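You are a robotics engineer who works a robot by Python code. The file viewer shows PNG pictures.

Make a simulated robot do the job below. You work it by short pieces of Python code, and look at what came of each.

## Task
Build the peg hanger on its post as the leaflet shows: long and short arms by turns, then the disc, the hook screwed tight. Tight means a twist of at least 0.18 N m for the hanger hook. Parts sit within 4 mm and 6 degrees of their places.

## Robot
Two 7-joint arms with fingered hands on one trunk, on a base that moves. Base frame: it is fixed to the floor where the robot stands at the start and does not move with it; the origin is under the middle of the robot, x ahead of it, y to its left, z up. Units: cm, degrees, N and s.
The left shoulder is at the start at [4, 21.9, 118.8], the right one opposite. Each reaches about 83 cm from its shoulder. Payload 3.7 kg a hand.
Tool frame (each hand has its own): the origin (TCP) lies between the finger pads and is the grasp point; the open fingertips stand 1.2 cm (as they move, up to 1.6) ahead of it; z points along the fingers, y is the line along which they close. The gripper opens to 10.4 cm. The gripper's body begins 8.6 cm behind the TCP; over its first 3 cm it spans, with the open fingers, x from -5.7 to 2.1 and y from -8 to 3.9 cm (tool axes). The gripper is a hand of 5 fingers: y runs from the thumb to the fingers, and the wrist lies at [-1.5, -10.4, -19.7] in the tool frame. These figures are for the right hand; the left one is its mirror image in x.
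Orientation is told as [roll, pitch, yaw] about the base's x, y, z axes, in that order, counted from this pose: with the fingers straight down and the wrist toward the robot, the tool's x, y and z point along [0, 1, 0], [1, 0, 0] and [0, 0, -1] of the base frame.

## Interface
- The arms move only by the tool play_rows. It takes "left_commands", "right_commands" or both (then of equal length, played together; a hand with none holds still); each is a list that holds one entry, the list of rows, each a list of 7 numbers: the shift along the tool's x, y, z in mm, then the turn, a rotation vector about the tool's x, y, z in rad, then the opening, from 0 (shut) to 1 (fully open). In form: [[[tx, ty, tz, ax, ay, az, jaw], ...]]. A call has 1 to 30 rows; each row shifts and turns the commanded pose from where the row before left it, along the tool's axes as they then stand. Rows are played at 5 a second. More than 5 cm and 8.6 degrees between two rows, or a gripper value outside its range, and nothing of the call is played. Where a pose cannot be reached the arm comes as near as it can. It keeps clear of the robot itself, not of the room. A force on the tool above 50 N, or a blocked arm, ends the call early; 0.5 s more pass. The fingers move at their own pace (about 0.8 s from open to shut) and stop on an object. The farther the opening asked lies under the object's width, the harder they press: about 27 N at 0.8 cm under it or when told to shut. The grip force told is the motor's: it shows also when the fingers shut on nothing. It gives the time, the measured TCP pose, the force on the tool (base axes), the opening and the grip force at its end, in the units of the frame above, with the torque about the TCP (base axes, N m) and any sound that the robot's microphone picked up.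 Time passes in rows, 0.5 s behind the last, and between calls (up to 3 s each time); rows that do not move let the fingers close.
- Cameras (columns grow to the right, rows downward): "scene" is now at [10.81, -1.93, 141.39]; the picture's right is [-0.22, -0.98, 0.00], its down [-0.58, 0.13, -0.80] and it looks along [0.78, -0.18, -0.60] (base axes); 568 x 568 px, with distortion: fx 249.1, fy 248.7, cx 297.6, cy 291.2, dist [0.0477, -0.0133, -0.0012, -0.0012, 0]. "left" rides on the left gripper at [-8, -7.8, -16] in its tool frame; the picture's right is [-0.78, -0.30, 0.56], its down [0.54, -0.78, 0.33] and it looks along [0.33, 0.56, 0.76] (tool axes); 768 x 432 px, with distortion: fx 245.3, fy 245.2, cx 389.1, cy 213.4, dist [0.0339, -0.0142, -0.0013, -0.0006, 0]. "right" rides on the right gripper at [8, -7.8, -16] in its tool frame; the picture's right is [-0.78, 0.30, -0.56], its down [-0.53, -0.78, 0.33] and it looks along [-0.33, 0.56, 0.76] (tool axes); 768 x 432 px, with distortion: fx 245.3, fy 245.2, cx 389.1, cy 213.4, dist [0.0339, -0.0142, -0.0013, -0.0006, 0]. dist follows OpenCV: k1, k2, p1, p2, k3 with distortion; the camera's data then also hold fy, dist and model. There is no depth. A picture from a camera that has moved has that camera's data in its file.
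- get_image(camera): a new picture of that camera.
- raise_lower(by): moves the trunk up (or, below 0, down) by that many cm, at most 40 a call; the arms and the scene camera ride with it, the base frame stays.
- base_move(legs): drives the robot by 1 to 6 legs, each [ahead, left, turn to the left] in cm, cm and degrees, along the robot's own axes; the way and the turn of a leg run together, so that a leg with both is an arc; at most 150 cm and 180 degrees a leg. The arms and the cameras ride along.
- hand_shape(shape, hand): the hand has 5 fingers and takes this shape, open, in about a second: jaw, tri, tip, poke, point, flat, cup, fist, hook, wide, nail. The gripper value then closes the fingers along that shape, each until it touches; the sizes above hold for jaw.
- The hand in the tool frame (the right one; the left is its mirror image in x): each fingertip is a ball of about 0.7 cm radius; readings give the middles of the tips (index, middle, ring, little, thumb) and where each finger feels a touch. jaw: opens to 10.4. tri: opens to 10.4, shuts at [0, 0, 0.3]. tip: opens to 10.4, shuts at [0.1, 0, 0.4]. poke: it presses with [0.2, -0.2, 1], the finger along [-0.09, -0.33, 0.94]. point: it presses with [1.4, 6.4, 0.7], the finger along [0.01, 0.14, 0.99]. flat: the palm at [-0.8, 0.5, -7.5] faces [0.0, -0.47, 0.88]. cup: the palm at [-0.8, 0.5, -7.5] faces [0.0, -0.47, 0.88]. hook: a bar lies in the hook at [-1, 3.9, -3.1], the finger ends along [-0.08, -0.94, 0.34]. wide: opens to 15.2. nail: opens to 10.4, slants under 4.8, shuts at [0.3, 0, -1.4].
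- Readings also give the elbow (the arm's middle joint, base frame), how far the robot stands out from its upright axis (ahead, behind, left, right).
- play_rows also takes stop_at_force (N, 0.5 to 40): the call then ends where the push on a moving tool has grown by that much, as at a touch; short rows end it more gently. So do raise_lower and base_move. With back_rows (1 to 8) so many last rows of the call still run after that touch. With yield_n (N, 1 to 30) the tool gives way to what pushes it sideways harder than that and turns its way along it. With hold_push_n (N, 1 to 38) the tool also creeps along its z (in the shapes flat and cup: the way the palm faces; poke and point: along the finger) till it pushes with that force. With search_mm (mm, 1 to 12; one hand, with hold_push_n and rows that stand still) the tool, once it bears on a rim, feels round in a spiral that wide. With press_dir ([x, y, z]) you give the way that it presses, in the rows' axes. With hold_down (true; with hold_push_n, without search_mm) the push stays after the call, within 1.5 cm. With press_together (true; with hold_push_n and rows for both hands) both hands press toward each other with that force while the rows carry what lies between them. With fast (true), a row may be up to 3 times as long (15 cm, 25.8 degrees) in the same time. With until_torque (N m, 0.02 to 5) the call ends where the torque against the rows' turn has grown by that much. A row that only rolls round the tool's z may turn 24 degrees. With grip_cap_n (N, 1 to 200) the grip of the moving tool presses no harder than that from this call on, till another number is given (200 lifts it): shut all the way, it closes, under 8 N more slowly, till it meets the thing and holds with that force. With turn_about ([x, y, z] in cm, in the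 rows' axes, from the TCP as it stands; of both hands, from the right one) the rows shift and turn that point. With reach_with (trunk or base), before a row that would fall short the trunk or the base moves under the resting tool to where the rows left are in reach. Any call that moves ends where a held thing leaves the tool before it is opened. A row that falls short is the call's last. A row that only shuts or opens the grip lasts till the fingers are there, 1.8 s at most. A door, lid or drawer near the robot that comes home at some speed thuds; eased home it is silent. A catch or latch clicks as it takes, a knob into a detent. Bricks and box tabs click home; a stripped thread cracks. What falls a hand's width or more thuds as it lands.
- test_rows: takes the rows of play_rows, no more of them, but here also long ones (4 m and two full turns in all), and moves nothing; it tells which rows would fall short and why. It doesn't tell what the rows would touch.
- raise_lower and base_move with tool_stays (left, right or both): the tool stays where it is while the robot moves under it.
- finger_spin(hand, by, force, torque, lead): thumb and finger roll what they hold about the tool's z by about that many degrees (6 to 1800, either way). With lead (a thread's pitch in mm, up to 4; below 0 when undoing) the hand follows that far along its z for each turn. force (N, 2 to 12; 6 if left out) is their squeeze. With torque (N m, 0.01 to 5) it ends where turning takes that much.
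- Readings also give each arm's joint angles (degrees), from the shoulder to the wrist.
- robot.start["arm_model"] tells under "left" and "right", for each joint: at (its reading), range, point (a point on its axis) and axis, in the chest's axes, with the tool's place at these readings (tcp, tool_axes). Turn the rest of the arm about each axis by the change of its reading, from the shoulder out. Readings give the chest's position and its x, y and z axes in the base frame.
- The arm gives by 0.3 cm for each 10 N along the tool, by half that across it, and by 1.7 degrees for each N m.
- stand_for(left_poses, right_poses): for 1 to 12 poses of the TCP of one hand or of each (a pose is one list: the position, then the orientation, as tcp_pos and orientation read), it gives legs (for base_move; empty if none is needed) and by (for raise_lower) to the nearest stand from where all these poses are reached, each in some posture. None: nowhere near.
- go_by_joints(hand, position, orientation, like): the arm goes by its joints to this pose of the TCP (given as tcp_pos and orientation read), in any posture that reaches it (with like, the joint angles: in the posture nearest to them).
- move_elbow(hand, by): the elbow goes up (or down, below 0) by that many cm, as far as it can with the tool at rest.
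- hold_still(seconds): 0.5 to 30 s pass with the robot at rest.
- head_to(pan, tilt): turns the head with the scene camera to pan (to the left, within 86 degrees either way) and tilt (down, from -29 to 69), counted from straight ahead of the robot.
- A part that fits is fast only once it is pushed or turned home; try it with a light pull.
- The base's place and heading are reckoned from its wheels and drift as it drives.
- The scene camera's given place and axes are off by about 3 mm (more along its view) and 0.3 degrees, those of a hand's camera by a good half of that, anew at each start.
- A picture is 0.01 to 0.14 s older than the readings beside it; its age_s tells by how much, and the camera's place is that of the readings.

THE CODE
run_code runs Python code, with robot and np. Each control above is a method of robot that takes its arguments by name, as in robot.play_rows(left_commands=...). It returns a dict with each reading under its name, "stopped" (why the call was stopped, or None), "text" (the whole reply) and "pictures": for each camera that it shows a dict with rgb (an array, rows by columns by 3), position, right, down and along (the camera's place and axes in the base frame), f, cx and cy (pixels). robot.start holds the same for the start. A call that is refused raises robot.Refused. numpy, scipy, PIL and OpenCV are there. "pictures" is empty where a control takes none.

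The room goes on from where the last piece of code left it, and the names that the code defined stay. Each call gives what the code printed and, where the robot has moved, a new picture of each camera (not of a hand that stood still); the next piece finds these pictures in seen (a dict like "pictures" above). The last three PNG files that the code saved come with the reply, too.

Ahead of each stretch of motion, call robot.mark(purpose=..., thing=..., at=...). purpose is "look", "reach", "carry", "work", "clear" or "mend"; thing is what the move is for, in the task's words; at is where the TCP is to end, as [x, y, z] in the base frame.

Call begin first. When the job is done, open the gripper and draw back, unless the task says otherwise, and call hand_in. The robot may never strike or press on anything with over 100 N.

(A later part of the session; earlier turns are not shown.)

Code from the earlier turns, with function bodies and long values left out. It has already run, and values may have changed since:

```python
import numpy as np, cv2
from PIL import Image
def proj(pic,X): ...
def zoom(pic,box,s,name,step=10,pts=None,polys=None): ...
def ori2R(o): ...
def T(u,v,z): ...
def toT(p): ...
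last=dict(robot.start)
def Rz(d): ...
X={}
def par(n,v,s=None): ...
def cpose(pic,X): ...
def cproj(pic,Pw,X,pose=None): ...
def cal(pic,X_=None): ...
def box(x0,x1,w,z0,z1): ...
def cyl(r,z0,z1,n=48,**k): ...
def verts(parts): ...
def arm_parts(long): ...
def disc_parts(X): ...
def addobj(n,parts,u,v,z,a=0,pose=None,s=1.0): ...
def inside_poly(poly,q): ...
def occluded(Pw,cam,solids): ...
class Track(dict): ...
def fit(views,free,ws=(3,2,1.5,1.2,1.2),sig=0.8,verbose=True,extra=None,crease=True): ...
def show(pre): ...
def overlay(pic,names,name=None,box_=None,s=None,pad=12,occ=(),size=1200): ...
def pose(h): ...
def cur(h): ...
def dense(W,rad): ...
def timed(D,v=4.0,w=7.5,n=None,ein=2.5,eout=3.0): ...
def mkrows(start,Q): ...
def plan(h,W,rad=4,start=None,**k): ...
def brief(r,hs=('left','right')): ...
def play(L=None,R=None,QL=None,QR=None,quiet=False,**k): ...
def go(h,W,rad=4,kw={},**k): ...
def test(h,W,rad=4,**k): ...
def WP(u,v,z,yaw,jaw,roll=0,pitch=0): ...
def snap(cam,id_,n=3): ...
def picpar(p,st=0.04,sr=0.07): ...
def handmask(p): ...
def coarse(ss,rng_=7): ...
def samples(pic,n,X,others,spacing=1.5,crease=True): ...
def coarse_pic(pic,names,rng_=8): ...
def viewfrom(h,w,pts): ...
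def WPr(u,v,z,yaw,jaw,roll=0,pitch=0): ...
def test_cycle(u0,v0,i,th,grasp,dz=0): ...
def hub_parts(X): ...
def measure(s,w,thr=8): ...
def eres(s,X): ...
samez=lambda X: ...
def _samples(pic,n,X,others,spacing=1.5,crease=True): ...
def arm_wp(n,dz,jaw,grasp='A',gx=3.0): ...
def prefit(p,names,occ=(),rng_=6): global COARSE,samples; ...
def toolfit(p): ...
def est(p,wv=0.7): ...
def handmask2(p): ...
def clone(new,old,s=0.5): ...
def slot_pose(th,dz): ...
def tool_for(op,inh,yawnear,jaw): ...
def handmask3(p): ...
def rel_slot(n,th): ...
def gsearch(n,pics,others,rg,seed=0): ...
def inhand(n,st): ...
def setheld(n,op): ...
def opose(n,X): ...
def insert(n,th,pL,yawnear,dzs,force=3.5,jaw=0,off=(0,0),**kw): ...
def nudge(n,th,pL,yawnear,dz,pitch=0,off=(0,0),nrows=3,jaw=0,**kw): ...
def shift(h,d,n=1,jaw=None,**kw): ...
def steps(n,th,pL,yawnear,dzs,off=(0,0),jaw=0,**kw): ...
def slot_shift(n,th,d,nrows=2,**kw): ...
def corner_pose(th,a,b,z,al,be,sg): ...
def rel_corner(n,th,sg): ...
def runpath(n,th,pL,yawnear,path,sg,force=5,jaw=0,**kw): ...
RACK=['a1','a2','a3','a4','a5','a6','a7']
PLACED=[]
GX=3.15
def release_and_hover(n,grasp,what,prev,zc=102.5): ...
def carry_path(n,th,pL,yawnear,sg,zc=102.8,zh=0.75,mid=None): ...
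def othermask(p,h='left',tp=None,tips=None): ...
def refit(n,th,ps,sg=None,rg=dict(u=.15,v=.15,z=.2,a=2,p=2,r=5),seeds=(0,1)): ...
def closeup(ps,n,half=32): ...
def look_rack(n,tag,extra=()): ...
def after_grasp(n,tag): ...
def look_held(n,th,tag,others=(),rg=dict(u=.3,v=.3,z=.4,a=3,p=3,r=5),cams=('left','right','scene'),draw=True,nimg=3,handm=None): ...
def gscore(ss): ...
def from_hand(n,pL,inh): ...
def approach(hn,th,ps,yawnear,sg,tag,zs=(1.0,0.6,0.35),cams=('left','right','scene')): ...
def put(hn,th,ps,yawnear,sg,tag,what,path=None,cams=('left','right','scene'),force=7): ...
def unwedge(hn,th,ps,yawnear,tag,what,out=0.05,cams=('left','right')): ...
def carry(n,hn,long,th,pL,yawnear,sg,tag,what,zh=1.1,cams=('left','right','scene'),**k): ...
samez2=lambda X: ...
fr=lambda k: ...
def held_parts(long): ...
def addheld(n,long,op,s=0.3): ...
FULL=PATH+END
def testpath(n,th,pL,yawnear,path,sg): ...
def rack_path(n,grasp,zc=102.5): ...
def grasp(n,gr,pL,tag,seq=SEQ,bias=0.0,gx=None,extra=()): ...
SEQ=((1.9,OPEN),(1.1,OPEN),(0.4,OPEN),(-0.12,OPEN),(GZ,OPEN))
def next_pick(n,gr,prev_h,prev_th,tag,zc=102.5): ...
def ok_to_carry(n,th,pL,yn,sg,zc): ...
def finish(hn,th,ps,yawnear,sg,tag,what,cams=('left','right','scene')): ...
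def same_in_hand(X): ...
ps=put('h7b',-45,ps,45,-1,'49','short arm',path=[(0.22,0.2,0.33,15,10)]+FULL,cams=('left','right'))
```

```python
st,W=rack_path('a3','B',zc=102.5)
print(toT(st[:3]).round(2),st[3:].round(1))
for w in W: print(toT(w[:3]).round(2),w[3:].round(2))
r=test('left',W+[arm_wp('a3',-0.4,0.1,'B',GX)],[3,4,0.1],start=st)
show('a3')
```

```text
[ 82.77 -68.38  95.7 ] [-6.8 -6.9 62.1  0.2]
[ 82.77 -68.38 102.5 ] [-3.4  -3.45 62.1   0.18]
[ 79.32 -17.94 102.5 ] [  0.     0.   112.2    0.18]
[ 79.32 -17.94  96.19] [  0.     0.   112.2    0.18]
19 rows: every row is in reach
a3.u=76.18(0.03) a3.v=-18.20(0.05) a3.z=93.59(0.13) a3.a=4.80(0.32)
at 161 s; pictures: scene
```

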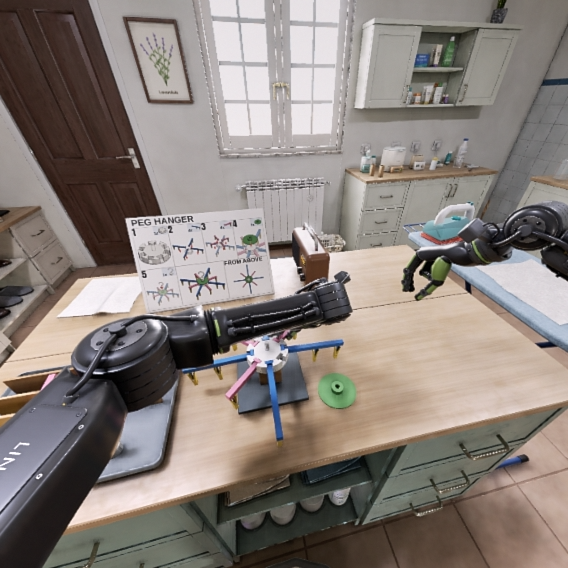

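```python
print({k:round(v,2) for k,v in X.items() if '.' not in k})
show('discT'); show('hub'); show('plate')
print(last['right_fingertips'], last['right_grip_width'], last['right_joint angles'], last['right_elbow'])
Image.fromarray(ps[1]['rgb']).resize((1536,864),Image.BICUBIC).save('a.png')
```

```text
{'hT': np.float64(0.76), 'hW': np.float64(1.75), 'hD': np.float64(1.13), 'hU': np.float64(0.62), 'bW': np.float64(1.15), 'bH': np.float64(1.1), 'LL': np.float64(14.77), 'LS': np.float64(9.09), 'dR': np.float64(4.56), 'dT': np.float64(0.07), 'dB': np.float64(1.39), 'dH': np.float64(1.33), 'dh': np.float64(0.55), 'uR': np.float64(4.67), 'ur1': np.float64(2.98), 'ur2': np.float64(3.84), 'upw': np.float64(1.89), 'unw': np.float64(1.29), 'uH': np.float64(1.81), 'uB': np.float64(0.33), 'uRb': np.float64(4.7), 'usr': np.float64(0.48), 'usH': np.float64(2.76), 'pW': np.float64(15.92), 'pT': np.float64(0.92), 'ks': 1.01}
discT.u=70.88(0.05) discT.v=-78.26(0.05) discT.z=86.47(0.06) discT.a=-0.00(0.01) discT.p=0.04(0.09) discT.r=0.09(0.08)
hub.u=78.04(0.04) hub.v=-63.24(0.04) hub.z=96.73(0.05) hub.a=-0.95(0.09)
plate.u=78.01(0.04) plate.v=-63.22(0.04) plate.z=87.34(0.06) plate.a=-1.05(0.08)
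[[0.93, 1.43, 0.36], [-0.92, 1.45, 0.43], [-2.54, -0.61, -5.43], [-3.57, -0.81, -6.28], [0.08, -1.61, 0.32]] 1.51 [81.9, 80.9, -66.8, 100.6, -84.7, 64.1, -162.9] [71.18, -94.75, 118.39]
at 161 s; pictures: a.png
```

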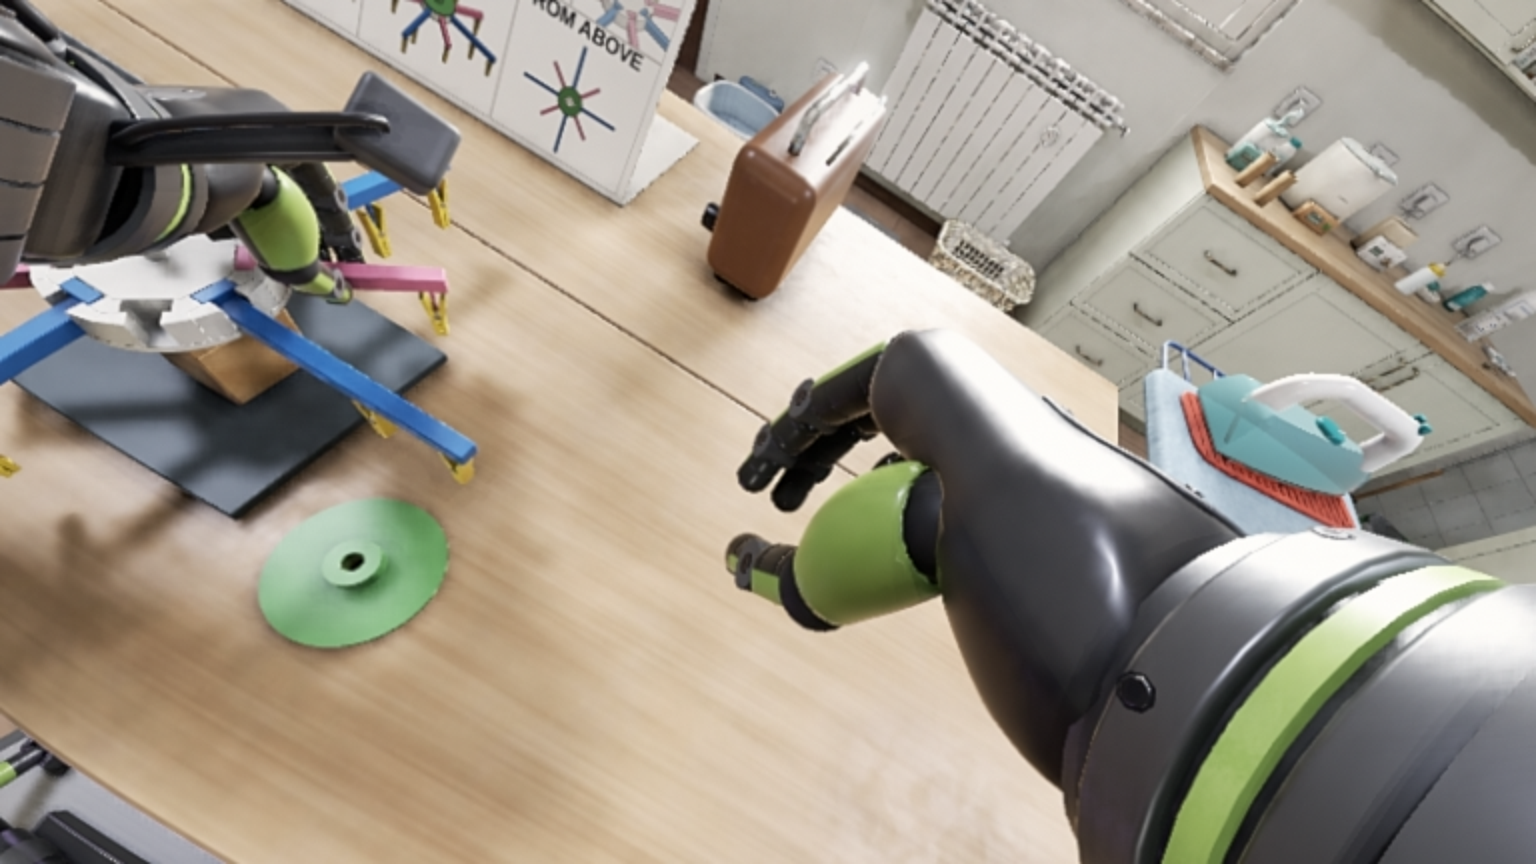

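```python
pL=next_pick('a3','B','h7b',-45,'50')
show('a3')
```

```text
19 rows: every row is in reach
opened 1.71 None [-0.8, 0.5, 0.1]
t 166.0 stopped: None
left T [ 79.28 -17.82  96.2 ] ori [-0.3, 0.2, 112.1] F [-0.3, 0.1, -0.4] M [0.02, -0.01, -0.01] w 1.66 g 0.1 q [108.9, 48.9, -123.8, 88.7, 75.5, -95.7, 132.4]
  > left joints allow a turn about the tool's z of: [250.0, -70.0]
[-0.5 -0.5]
left L50 151 mad 0.17 | 
{'a3': [-0.0, 0.03, 0.26]}
L50.tx=0.00(0.07) L50.rx=-0.00(0.12) L50.ty=-0.01(0.09) L50.ry=-0.00(0.11) L50.tz=0.05(0.09) L50.rz=0.00(0.12)
tool [ 79.36 -17.81  96.25] [-1.000e-01  2.000e-01  1.123e+02  2.000e-01] aim [ 79.32 -17.89  93.59]
a3.u=76.18(0.07) a3.v=-18.17(0.10) a3.z=93.59(0.13) a3.a=5.06(0.26)
at 166 s; pictures: scene, left, a.png
```

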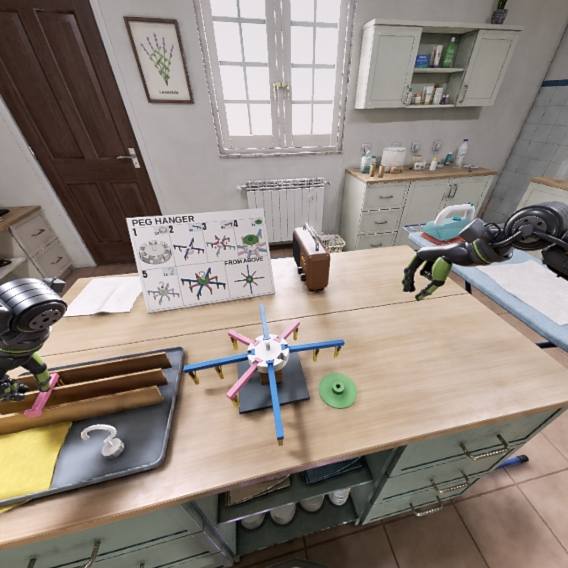

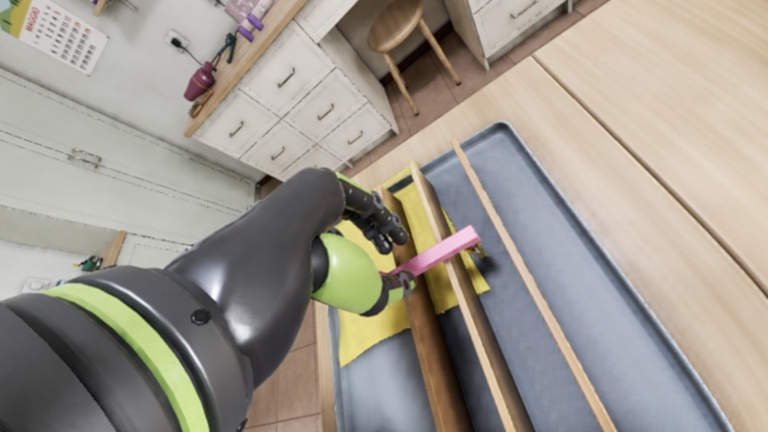

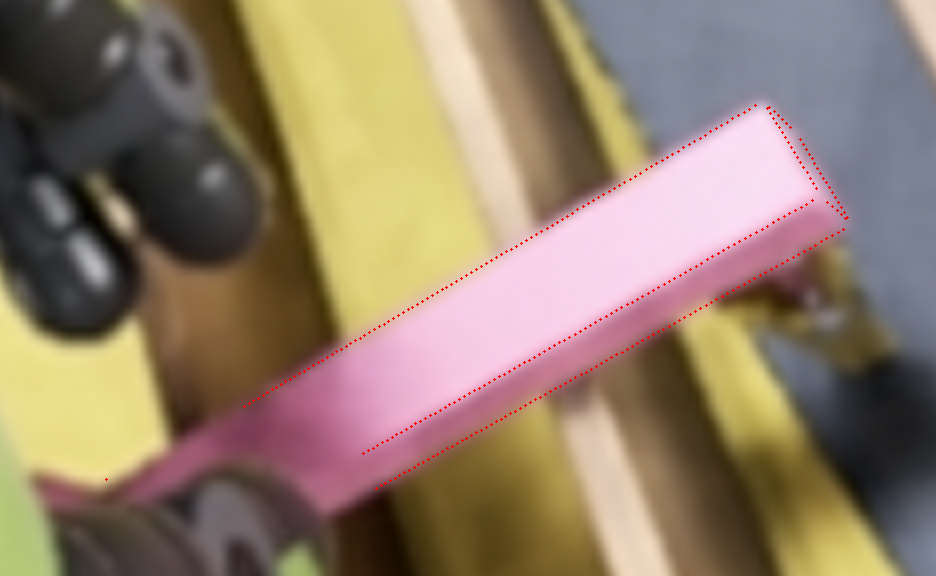

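```python
S50=snap('scene','S50',4); R50=snap('right','R50',4)
zoom(R50,(0,70,260,260),5,'b.png',step=0)
pL=grasp('a3','B',pL,'51',seq=SEQ,bias=0.1,gx=3.3)
print(last['left_grip_width'],last['left_grasp_force'],last.get('left_touch'))
```

```text
t 167.8 stopped: None
left T [ 79.33 -17.88  92.95] ori [0.4, 0.0, 112.3] F [-0.2, 0.1, -0.1] M [0.02, 0.0, -0.03] w 1.66 g 0.0 q [104.7, 48.0, -123.9, 87.1, 74.0, -93.1, 133.6]
  > left joints allow a turn about the tool's z of: [250.0, -80.0]
depth short by -0.07
t 169.1 stopped: None
left T [ 79.32 -17.89  92.9 ] ori [0.4, 0.0, 112.3] F [0.0, -0.3, -0.3] M [0.01, -0.03, -0.04] w 0.56 g 20.0 q [104.6, 48.0, -123.9, 87.1, 74.0, -93.1, 133.7]
  > left_mean force: [-0.09, -0.03, 0.13]
  > left_touch: [[-0.82, 0.55, 0.37], [0.7, 0.62, 0.36], -, -, [-0.02, -0.54, 0.31]]
  > right_mean force: [-0.08, -0.06, 0.02]
  > left joints allow a turn about the tool's z of: [250.0, -80.0]
(458, 495)
left L51 136 mad 0.28 | 
tool [ 79.35 -17.78  92.94] in hand [ 3.24  0.2  -0.62] yaw -178.1
0.56 20.0 [[-0.82, 0.55, 0.37], [0.7, 0.62, 0.36], None, None, [-0.02, -0.54, 0.31]]
at 169 s; pictures: scene, left, b.png, a.png
```

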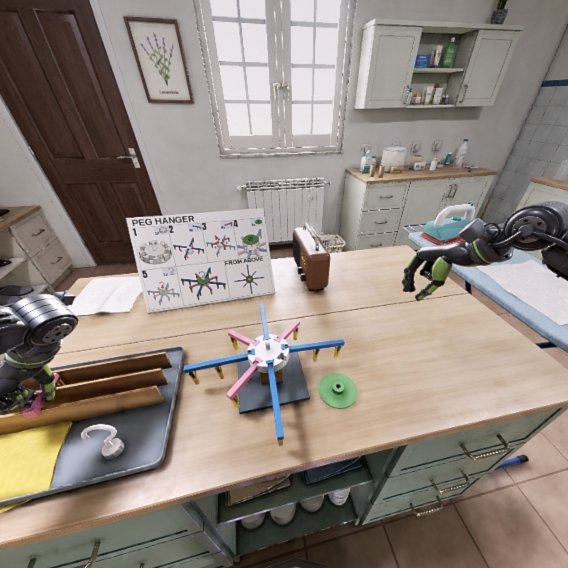

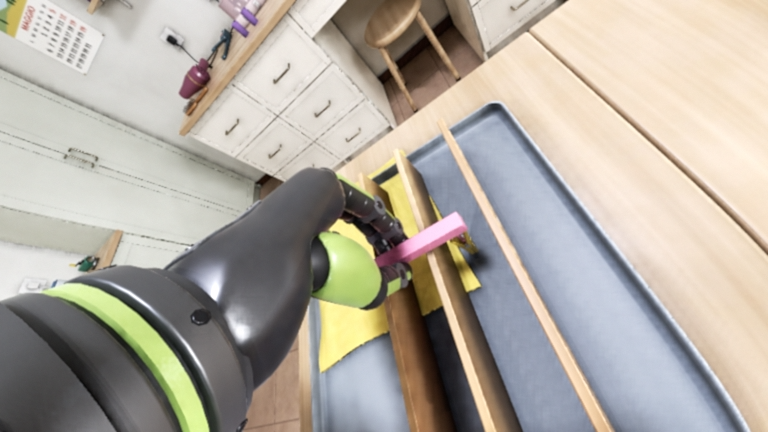

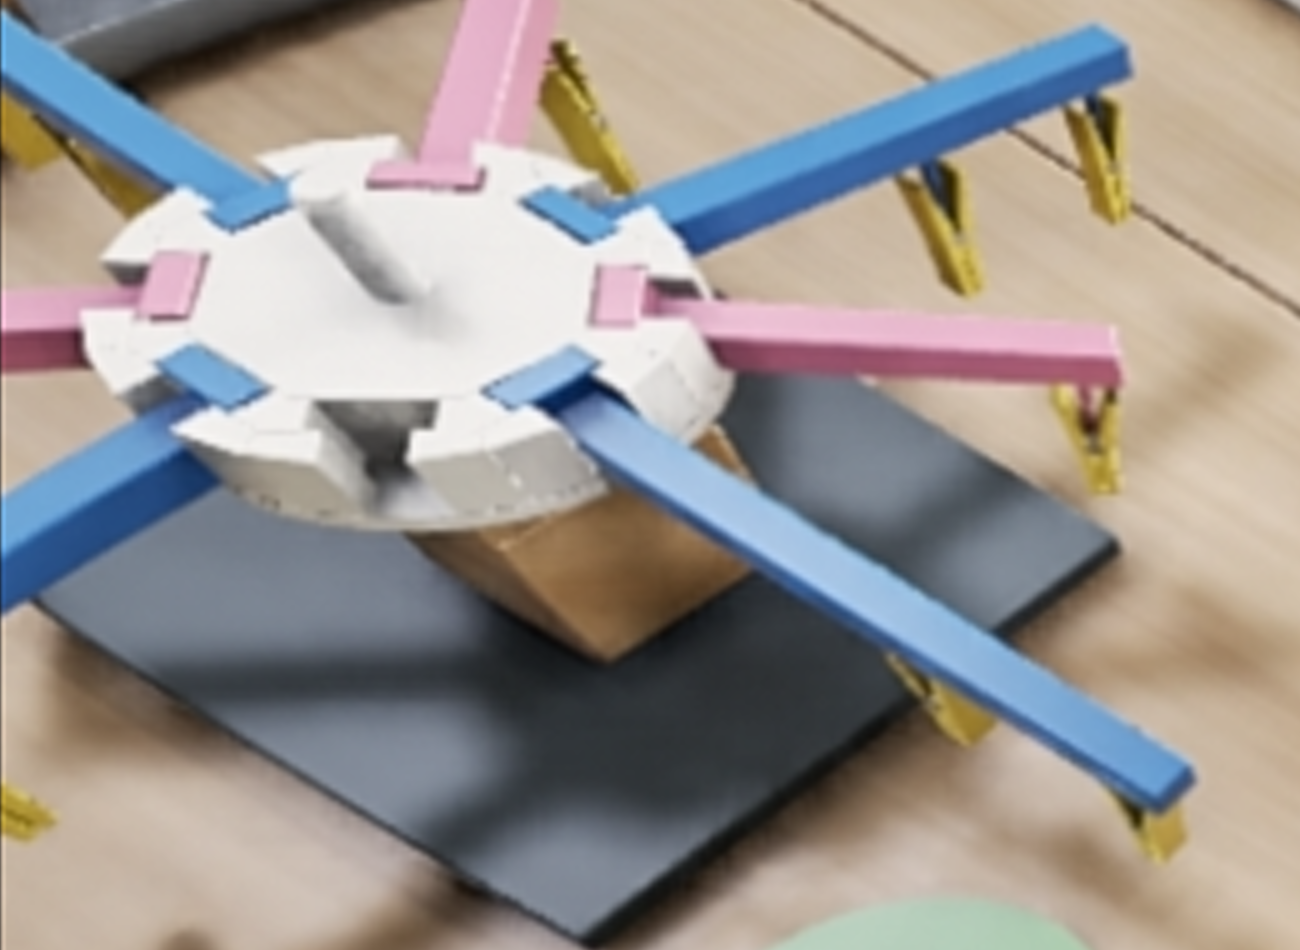

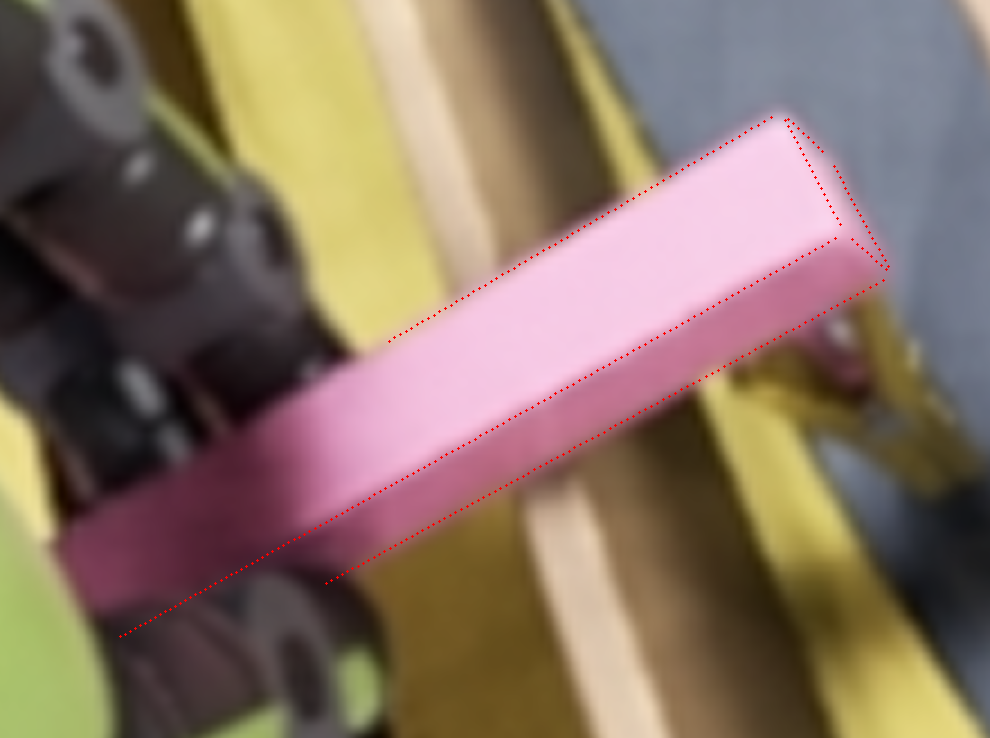

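```python
for sg in (1,-1):
    st,W,inh=carry_path('a3',-135,pL,-45,sg,zc=106,zh=1.1)
    print(sg,[ (toT(w[:3]).round(1).tolist(),w[3:6].round(1).tolist()) for w in W])
    print(ok_to_carry('a3',-135,pL,-45,sg,106))
    rows,Q=plan('left',W,2.5,start=st,v=3.5,w=8.2); print(len(rows))
    t_=W[-1]; R=ori2R(t_[3:6]); print('cam',toT(t_[:3]+R@[-8,-7.8,-16]).round(1),'wrist',toT(t_[:3]+R@[1.5,-10.4,-19.7]).round(1))
print(toT(R50['position']).round(1),toT(S50['position']).round(1))
```

```text
1 [([79.3, -17.8, 106.0], [0.4, 0.0, 112.3]), ([73.3, -67.7, 106.0], [-14.6, 10.2, -29.3]), ([73.3, -67.7, 99.4], [-14.6, 10.2, -29.3])]
29 rows: every row is in reach
True
26
cam [ 67.4 -66.9 118. ] wrist [ 73.2 -58.2 119.7]
-1 [([79.3, -17.8, 106.0], [0.4, 0.0, 112.3]), ([73.3, -67.7, 106.0], [-15.2, -9.1, -24.1]), ([73.3, -67.7, 99.4], [-15.2, -9.1, -24.1])]
28 rows: every row is in reach
True
25
cam [ 63.1 -63.4 115.5] wrist [ 67.8 -54.  116.1]
[ 68.6 -94.2 125. ] [ 39.6 -60.8 141.4]
at 169 s; pictures: scene
```

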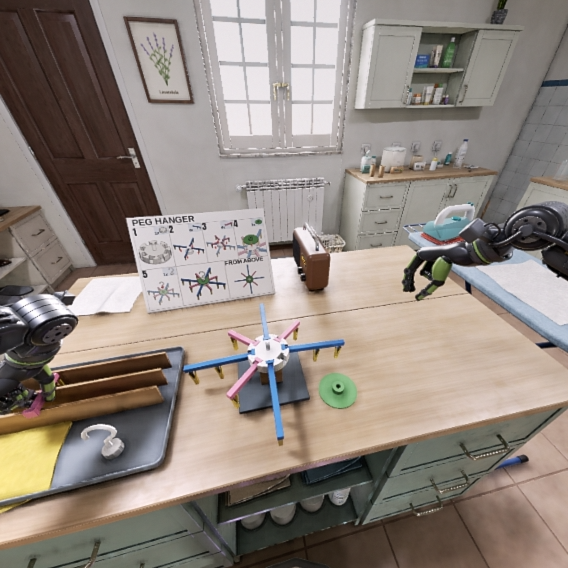

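```python
ps=carry('a3','h8',0,-135,pL,-45,-1,'52','short arm',zc=106,cams=('left','right'))
```

```text
25 rows
t 174.5 stopped: None
left T [ 73.42 -67.82  99.43] ori [-14.8, -9.2, -24.2] F [-0.1, -0.5, -0.3] M [0.0, -0.01, 0.03] w 0.56 g 19.9 q [102.2, 23.3, -108.6, 108.9, 60.5, -33.4, 68.6]
  > left_touch: [[-0.76, 0.57, 0.43], [0.75, 0.62, 0.47], -, -, [-0.16, -0.55, 0.31]]
  > left joints allow a turn about the tool's z of: [10.0, -150.0]
(763, 1198) (1252, 1253)
left L52 836 mad 0.21 | right R52 881 mad 0.17 | 
h8: head bottom radial -0.194 side 0.124 above 1.499; yaw 2.34 pitch -12.49 roll 4.89
h8.u=75.92(0.02) h8.v=-65.32(0.02) h8.z=99.33(0.03) h8.a=-133.61(0.15) h8.p=-12.49(0.21) h8.r=4.89(0.66)
corner a,b,z [-0.07   0.172  1.305]
in hand [ 3.38  0.13 -0.77]
at 174 s; pictures: scene, left, a.png, b.png
```

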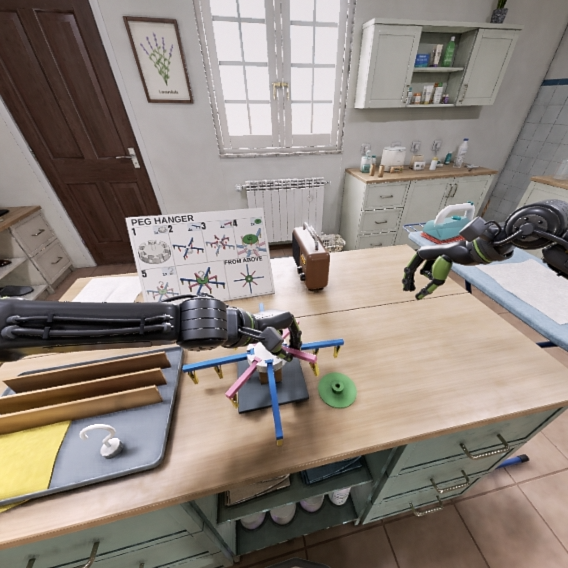

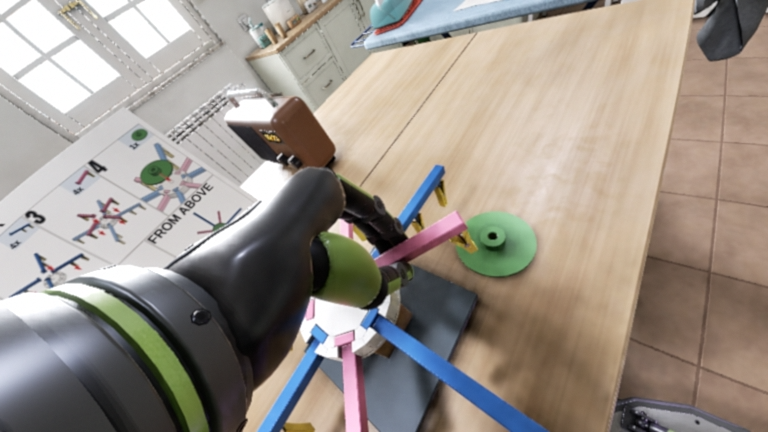

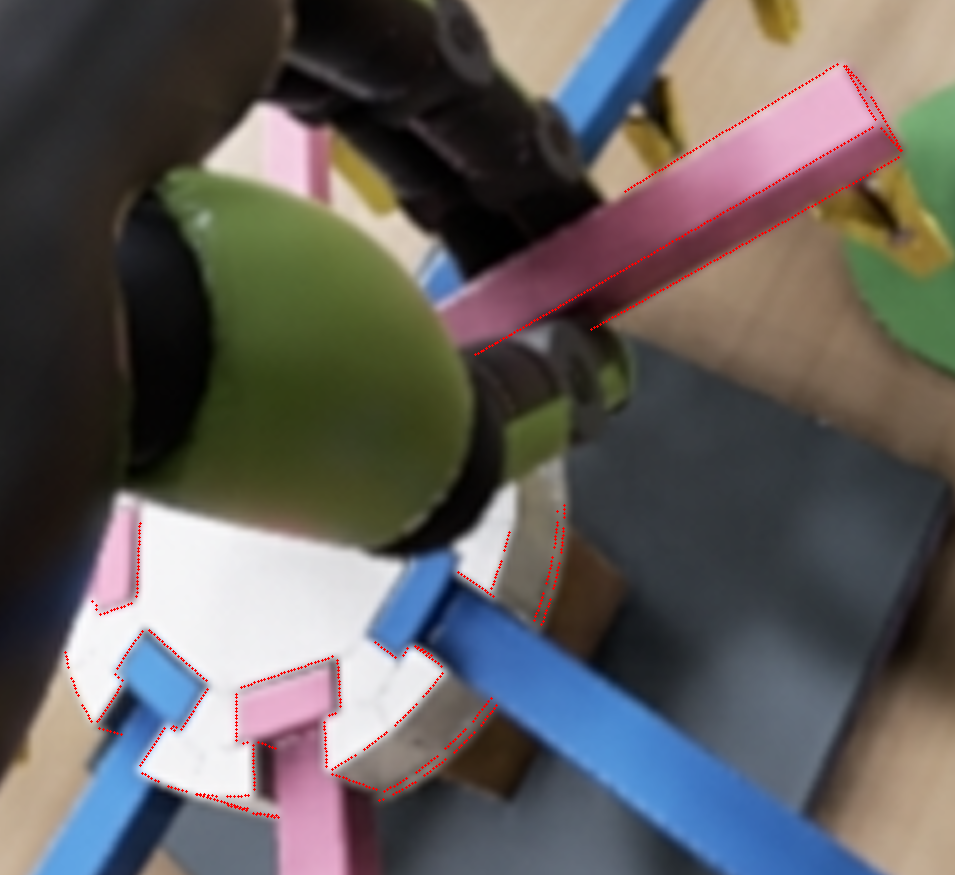

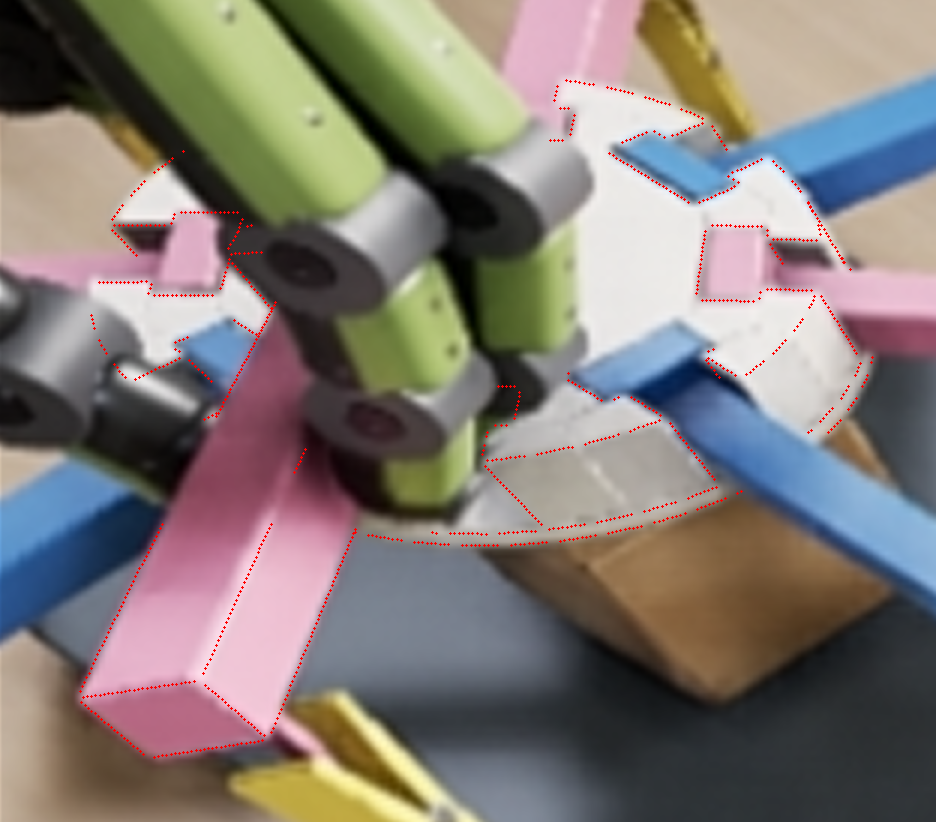

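```python
robot.mark(purpose='carry',thing='short arm',at=tool_for(slot_pose(-135,-1.8),inhand('h8',est(ps[0])),-45,0)[:3].round(1).tolist())
z0=rel_corner('h8',-135,-1)[2]
ps=approach('h8',-135,ps,-45,-1,'53',zs=(0.35+(z0-0.35)*0.65,0.35+(z0-0.35)*0.25,0.35),cams=('left','right','scene'))
```

```text
corner a,b,z [-0.07   0.172  1.305]
t 175.4 stopped: None
left T [ 73.22 -67.85  98.66] ori [-17.9, -14.0, -24.4] F [-0.2, -0.1, 1.3] M [0.01, 0.0, -0.01] w 0.56 g 20.3 q [96.2, 26.7, -106.0, 111.0, 50.3, -30.8, 72.5]
  > left_touch: [[-0.79, 0.6, 0.43], [0.66, 0.54, 0.33], -, -, [-0.09, -0.67, 0.29]]
  > left joints allow a turn about the tool's z of: [190.0, -140.0]
(1118, 1210) (1220, 1221)
left L53 778 mad 0.23 | right R53 863 mad 0.18 | scene S53 348 mad 0.14 | 
h8: head bottom radial 0.101 side 0.144 above 0.668; yaw 0.46 pitch -14.91 roll 9.83
h8.u=75.69(0.02) h8.v=-65.45(0.02) h8.z=98.48(0.03) h8.a=-135.49(0.20) h8.p=-14.91(0.24) h8.r=9.83(0.68)
corner a,b,z [0.224 0.216 0.386]
in hand [ 3.35  0.13 -0.79]
at 175 s; pictures: scene, left, a.png, b.png, c.png
```

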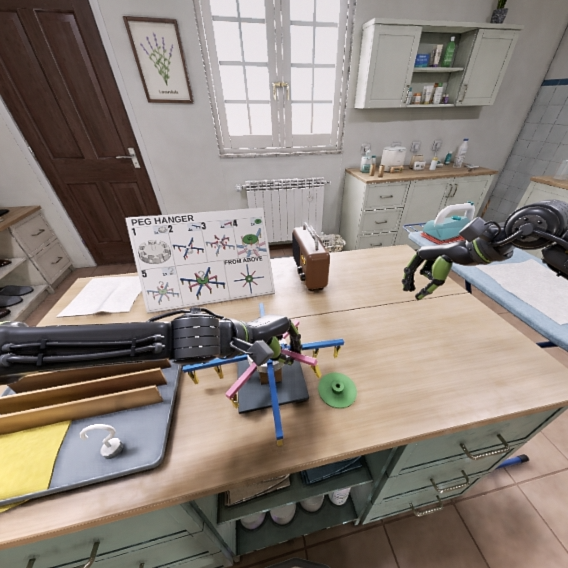

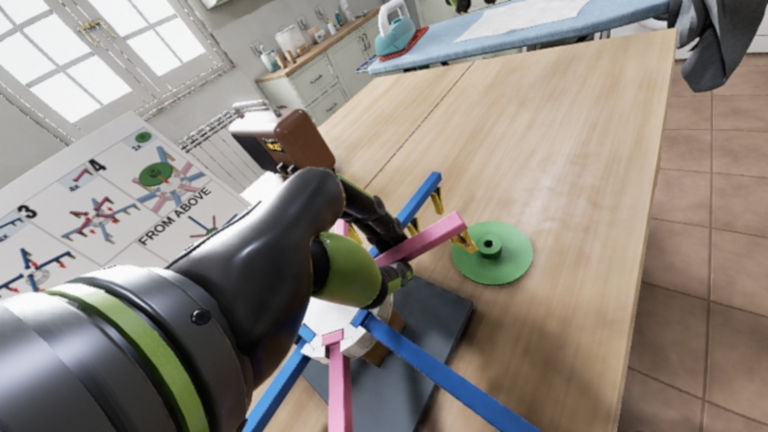

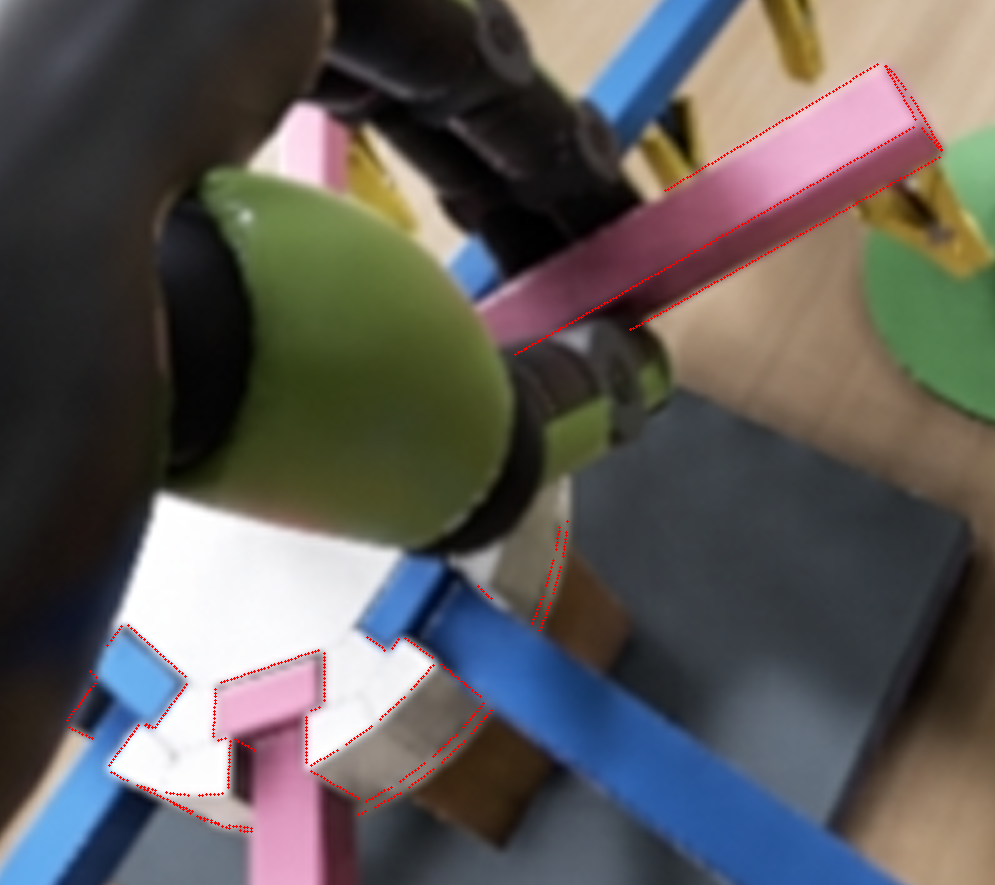

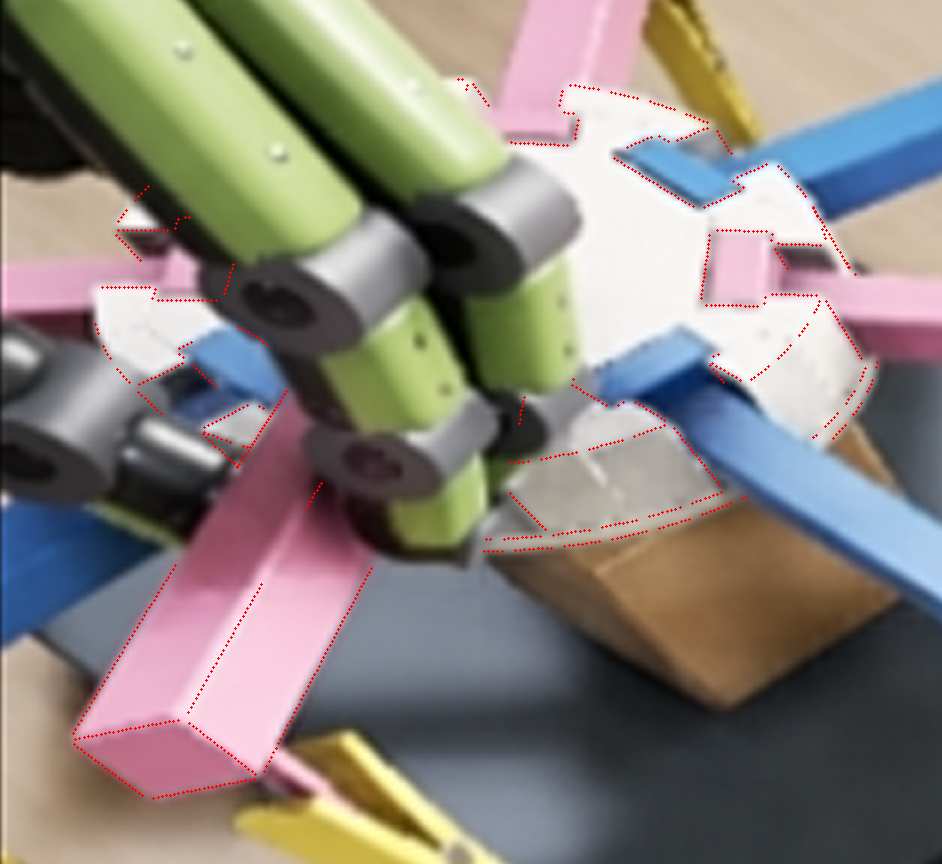

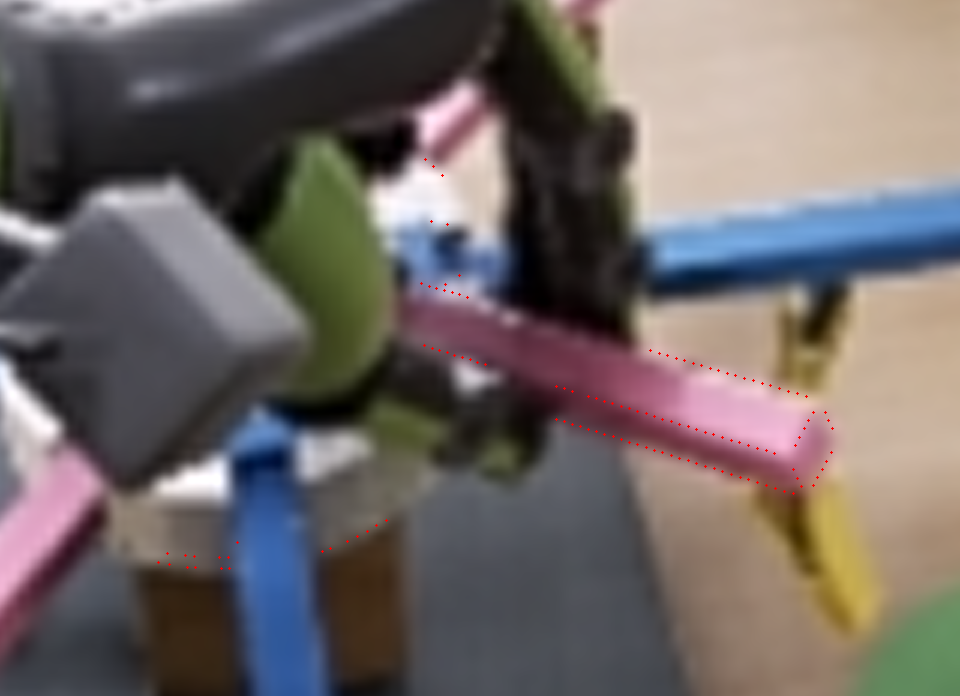

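```python
ps=put('h8',-135,ps,-45,-1,'54','short arm',cams=('left','right'))
```

```text
t 178.7 stopped: None
left T [ 73.1  -68.01  95.38] ori [-4.2, -4.6, -28.7] F [-0.2, 0.4, 1.9] M [0.02, -0.01, 0.0] w 0.57 g 19.9 q [102.1, 16.3, -112.6, 106.7, 57.8, -39.2, 66.2]
  > left_touch: [[-0.78, 0.59, 0.4], [0.81, 0.56, 0.36], -, -, [-0.14, -0.62, 0.27]]
  > left joints allow a turn about the tool's z of: [20.0, -150.0]
predicted h8: head bottom radial 0.100 side 0.086 above -1.928; yaw -0.27 pitch -1.75 roll 0.13
(780, 898) (899, 900)
left L54 726 mad 0.25 | right R54 883 mad 0.17 | 
h8: head bottom radial -0.022 side -0.005 above -1.698; yaw 0.39 pitch 1.04 roll -1.06
h8.u=75.60(0.02) h8.v=-65.62(0.02) h8.z=96.17(0.04) h8.a=-135.56(0.18) h8.p=1.04(0.32) h8.r=-1.06(0.71)
at 179 s; pictures: scene, left, a.png, b.png
```

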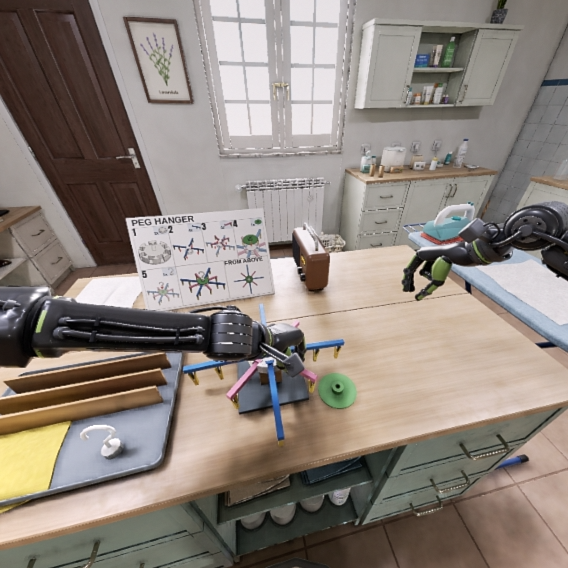

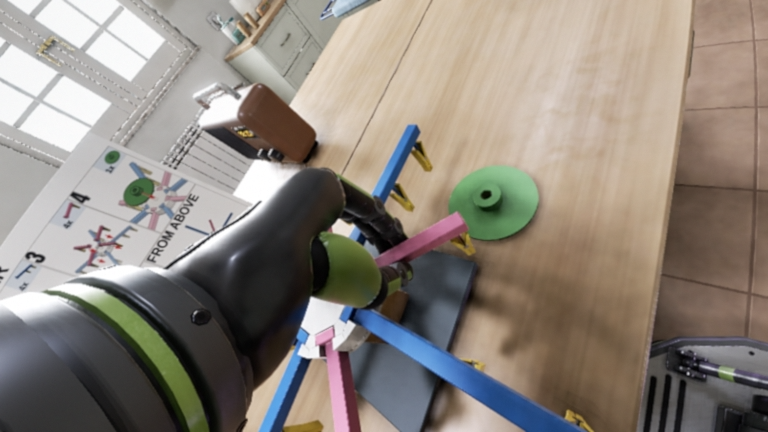

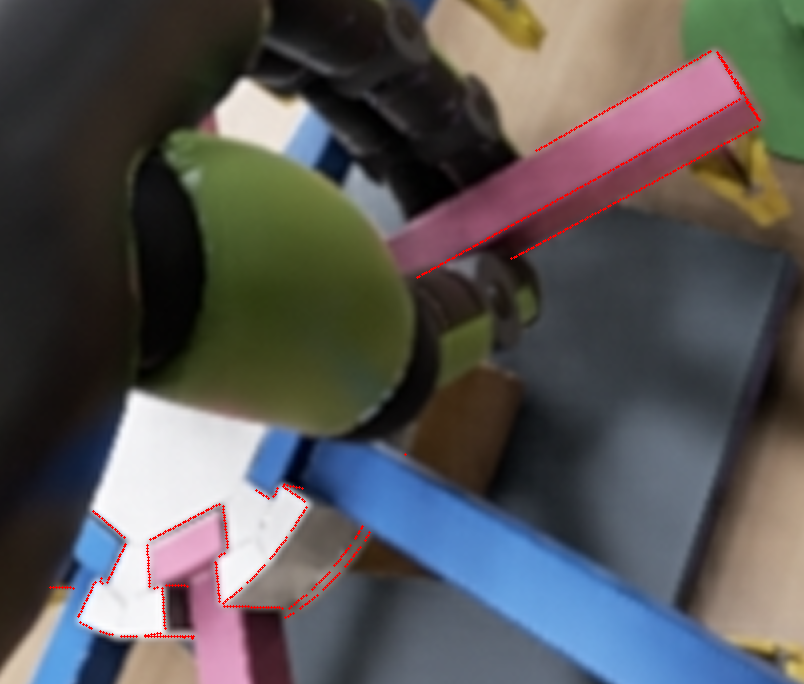

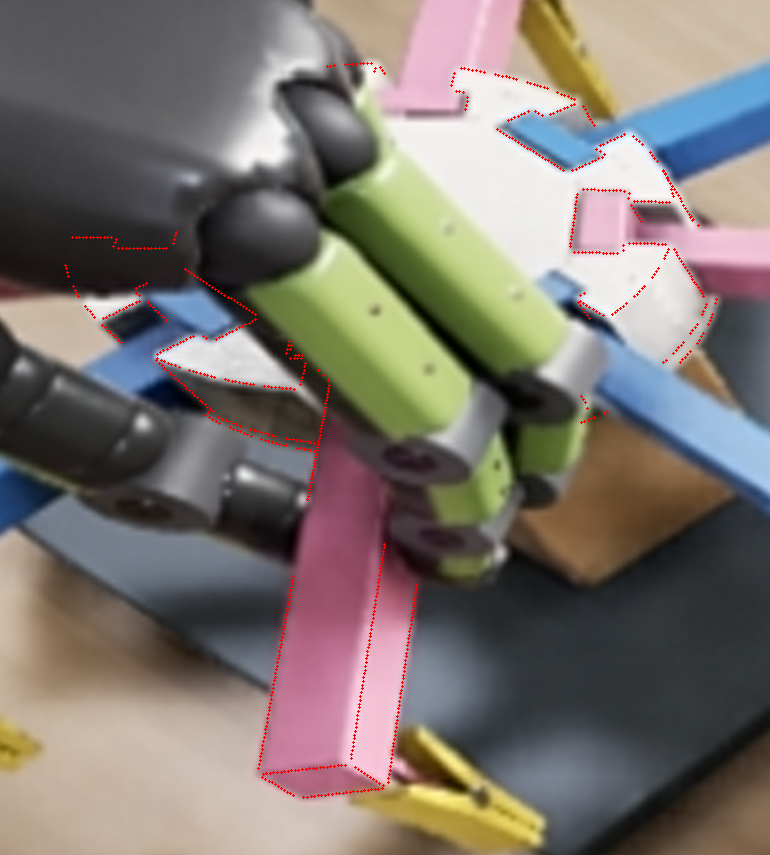

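```python
L54,R54=ps
allp={k:v for k,v in globals().items() if isinstance(v,dict) and 'rgb' in v and 'position' in v}
H0=T(67.5,-31.5,92.5)
res=[]
for k,p in allp.items():
    try:
        pc=cal(p) if 'cam' in p and 'id' in p else p
    except Exception as e:
        pc=p
    d=H0-np.array(pc['position']); 
    if d@np.array(pc['along'])<5: continue
    q=proj(pc,H0)[0]; h,w=p['rgb'].shape[:2]
    if 0<q[0]<w and 0<q[1]<h: res.append((k,p.get('id'),p.get('stand'),round(np.linalg.norm(d),1),q.round(0).tolist(),toT(np.array(pc['position'])).round(1).tolist()))
for r in res: print(r)
```

```text
('S0', 'S0', 0, np.float64(79.8), [276.0, 296.0], [9.8, -5.5, 141.1])
('R0', 'R0', 0, np.float64(55.3), [301.0, 125.0], [31.2, -26.8, 134.0])
('L0', 'L0', 0, np.float64(63.7), [579.0, 83.0], [42.1, 2.9, 139.7])
('S1', 'S1', 1, np.float64(59.3), [290.0, 375.0], [34.1, -25.5, 141.1])
('R1', 'R1', 1, np.float64(42.7), [179.0, 247.0], [60.8, -39.4, 133.9])
('L1', 'L1', 1, np.float64(53.1), [736.0, 207.0], [62.4, -7.8, 139.7])
('p', 'R48', 2, np.float64(70.7), [385.0, 210.0], [68.6, -94.2, 125.0])
('R4', 'R4', 1, np.float64(42.4), [86.0, 201.0], [63.2, -58.3, 125.0])
('S4', 'S4', 1, np.float64(59.5), [290.0, 376.0], [34.0, -25.6, 141.3])
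('S5', 'S5', '1b', np.float64(59.3), [185.0, 414.0], [37.6, -47.0, 141.3])
('L5', 'L5', '1b', np.float64(47.3), [576.0, 308.0], [65.8, -29.6, 139.7])
('S6', 'S6', 2, np.float64(63.6), [97.0, 445.0], [39.5, -61.2, 141.2])
('R6', 'R6', 2, np.float64(70.6), [378.0, 208.0], [68.6, -94.2, 125.0])
('L6', 'L6', 2, np.float64(48.9), [494.0, 357.0], [67.9, -44.2, 139.8])
('L7', 'L7', 2, np.float64(20.6), [603.0, 249.0], [71.4, -28.5, 112.5])
('L8', 'L8', 2, np.float64(17.9), [595.0, 241.0], [70.8, -28.3, 109.8])
('R9', 'R9', 2, np.float64(70.8), [364.0, 205.0], [68.6, -94.4, 125.0])
('S9', 'S9', 2, np.float64(63.8), [97.0, 446.0], [39.7, -61.4, 141.5])
('S_', 'S31', 2, np.float64(63.4), [97.0, 444.0], [39.6, -61.1, 141.1])
('Rr_', 'R31', 2, np.float64(70.6), [379.0, 208.0], [68.6, -94.2, 125.0])
('L45', 'L45', 2, np.float64(28.1), [332.0, 377.0], [87.5, -32.8, 112.2])
('L46', 'L46', 2, np.float64(26.6), [304.0, 389.0], [87.9, -32.8, 109.5])
('S50', 'S50', 2, np.float64(63.4), [97.0, 444.0], [39.6, -61.2, 141.1])
('R50', 'R50', 2, np.float64(70.6), [396.0, 212.0], [68.6, -94.2, 124.9])
('R54', 'R54', 2, np.float64(70.7), [377.0, 208.0], [68.7, -94.3, 125.1])
at 179 s; pictures: none, as the robot has not moved
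```

```python
def crop(p,c,half,s):
    x0,y0=int(c[0]-half),int(c[1]-half); zoom(p,(x0,y0,x0+2*half,y0+2*half),s,'t.png',step=10); return np.array(Image.open('t.png'))
import os
ims=[crop(globals()[k],proj(cal(globals()[k]),H0)[0],h,s) for k,h,s in (('L45',60,6),('L46',60,6))]
Image.fromarray(np.hstack(ims)).save('a.png')
ims=[crop(globals()[k],proj(cal(globals()[k]),H0)[0]+[0,0],h,s) for k,h,s in (('L7',90,4),('L8',90,4))]
Image.fromarray(np.hstack(ims)).save('b.png')
ims=[crop(globals()[k],proj(cal(globals()[k]),H0)[0],h,s) for k,h,s in (('R4',50,6),('R1',50,6),('S4',30,10))]
Image.fromarray(np.hstack(ims)).save('c.png')
```

```text
at 179 s; pictures: b.png, t.png, c.png
```

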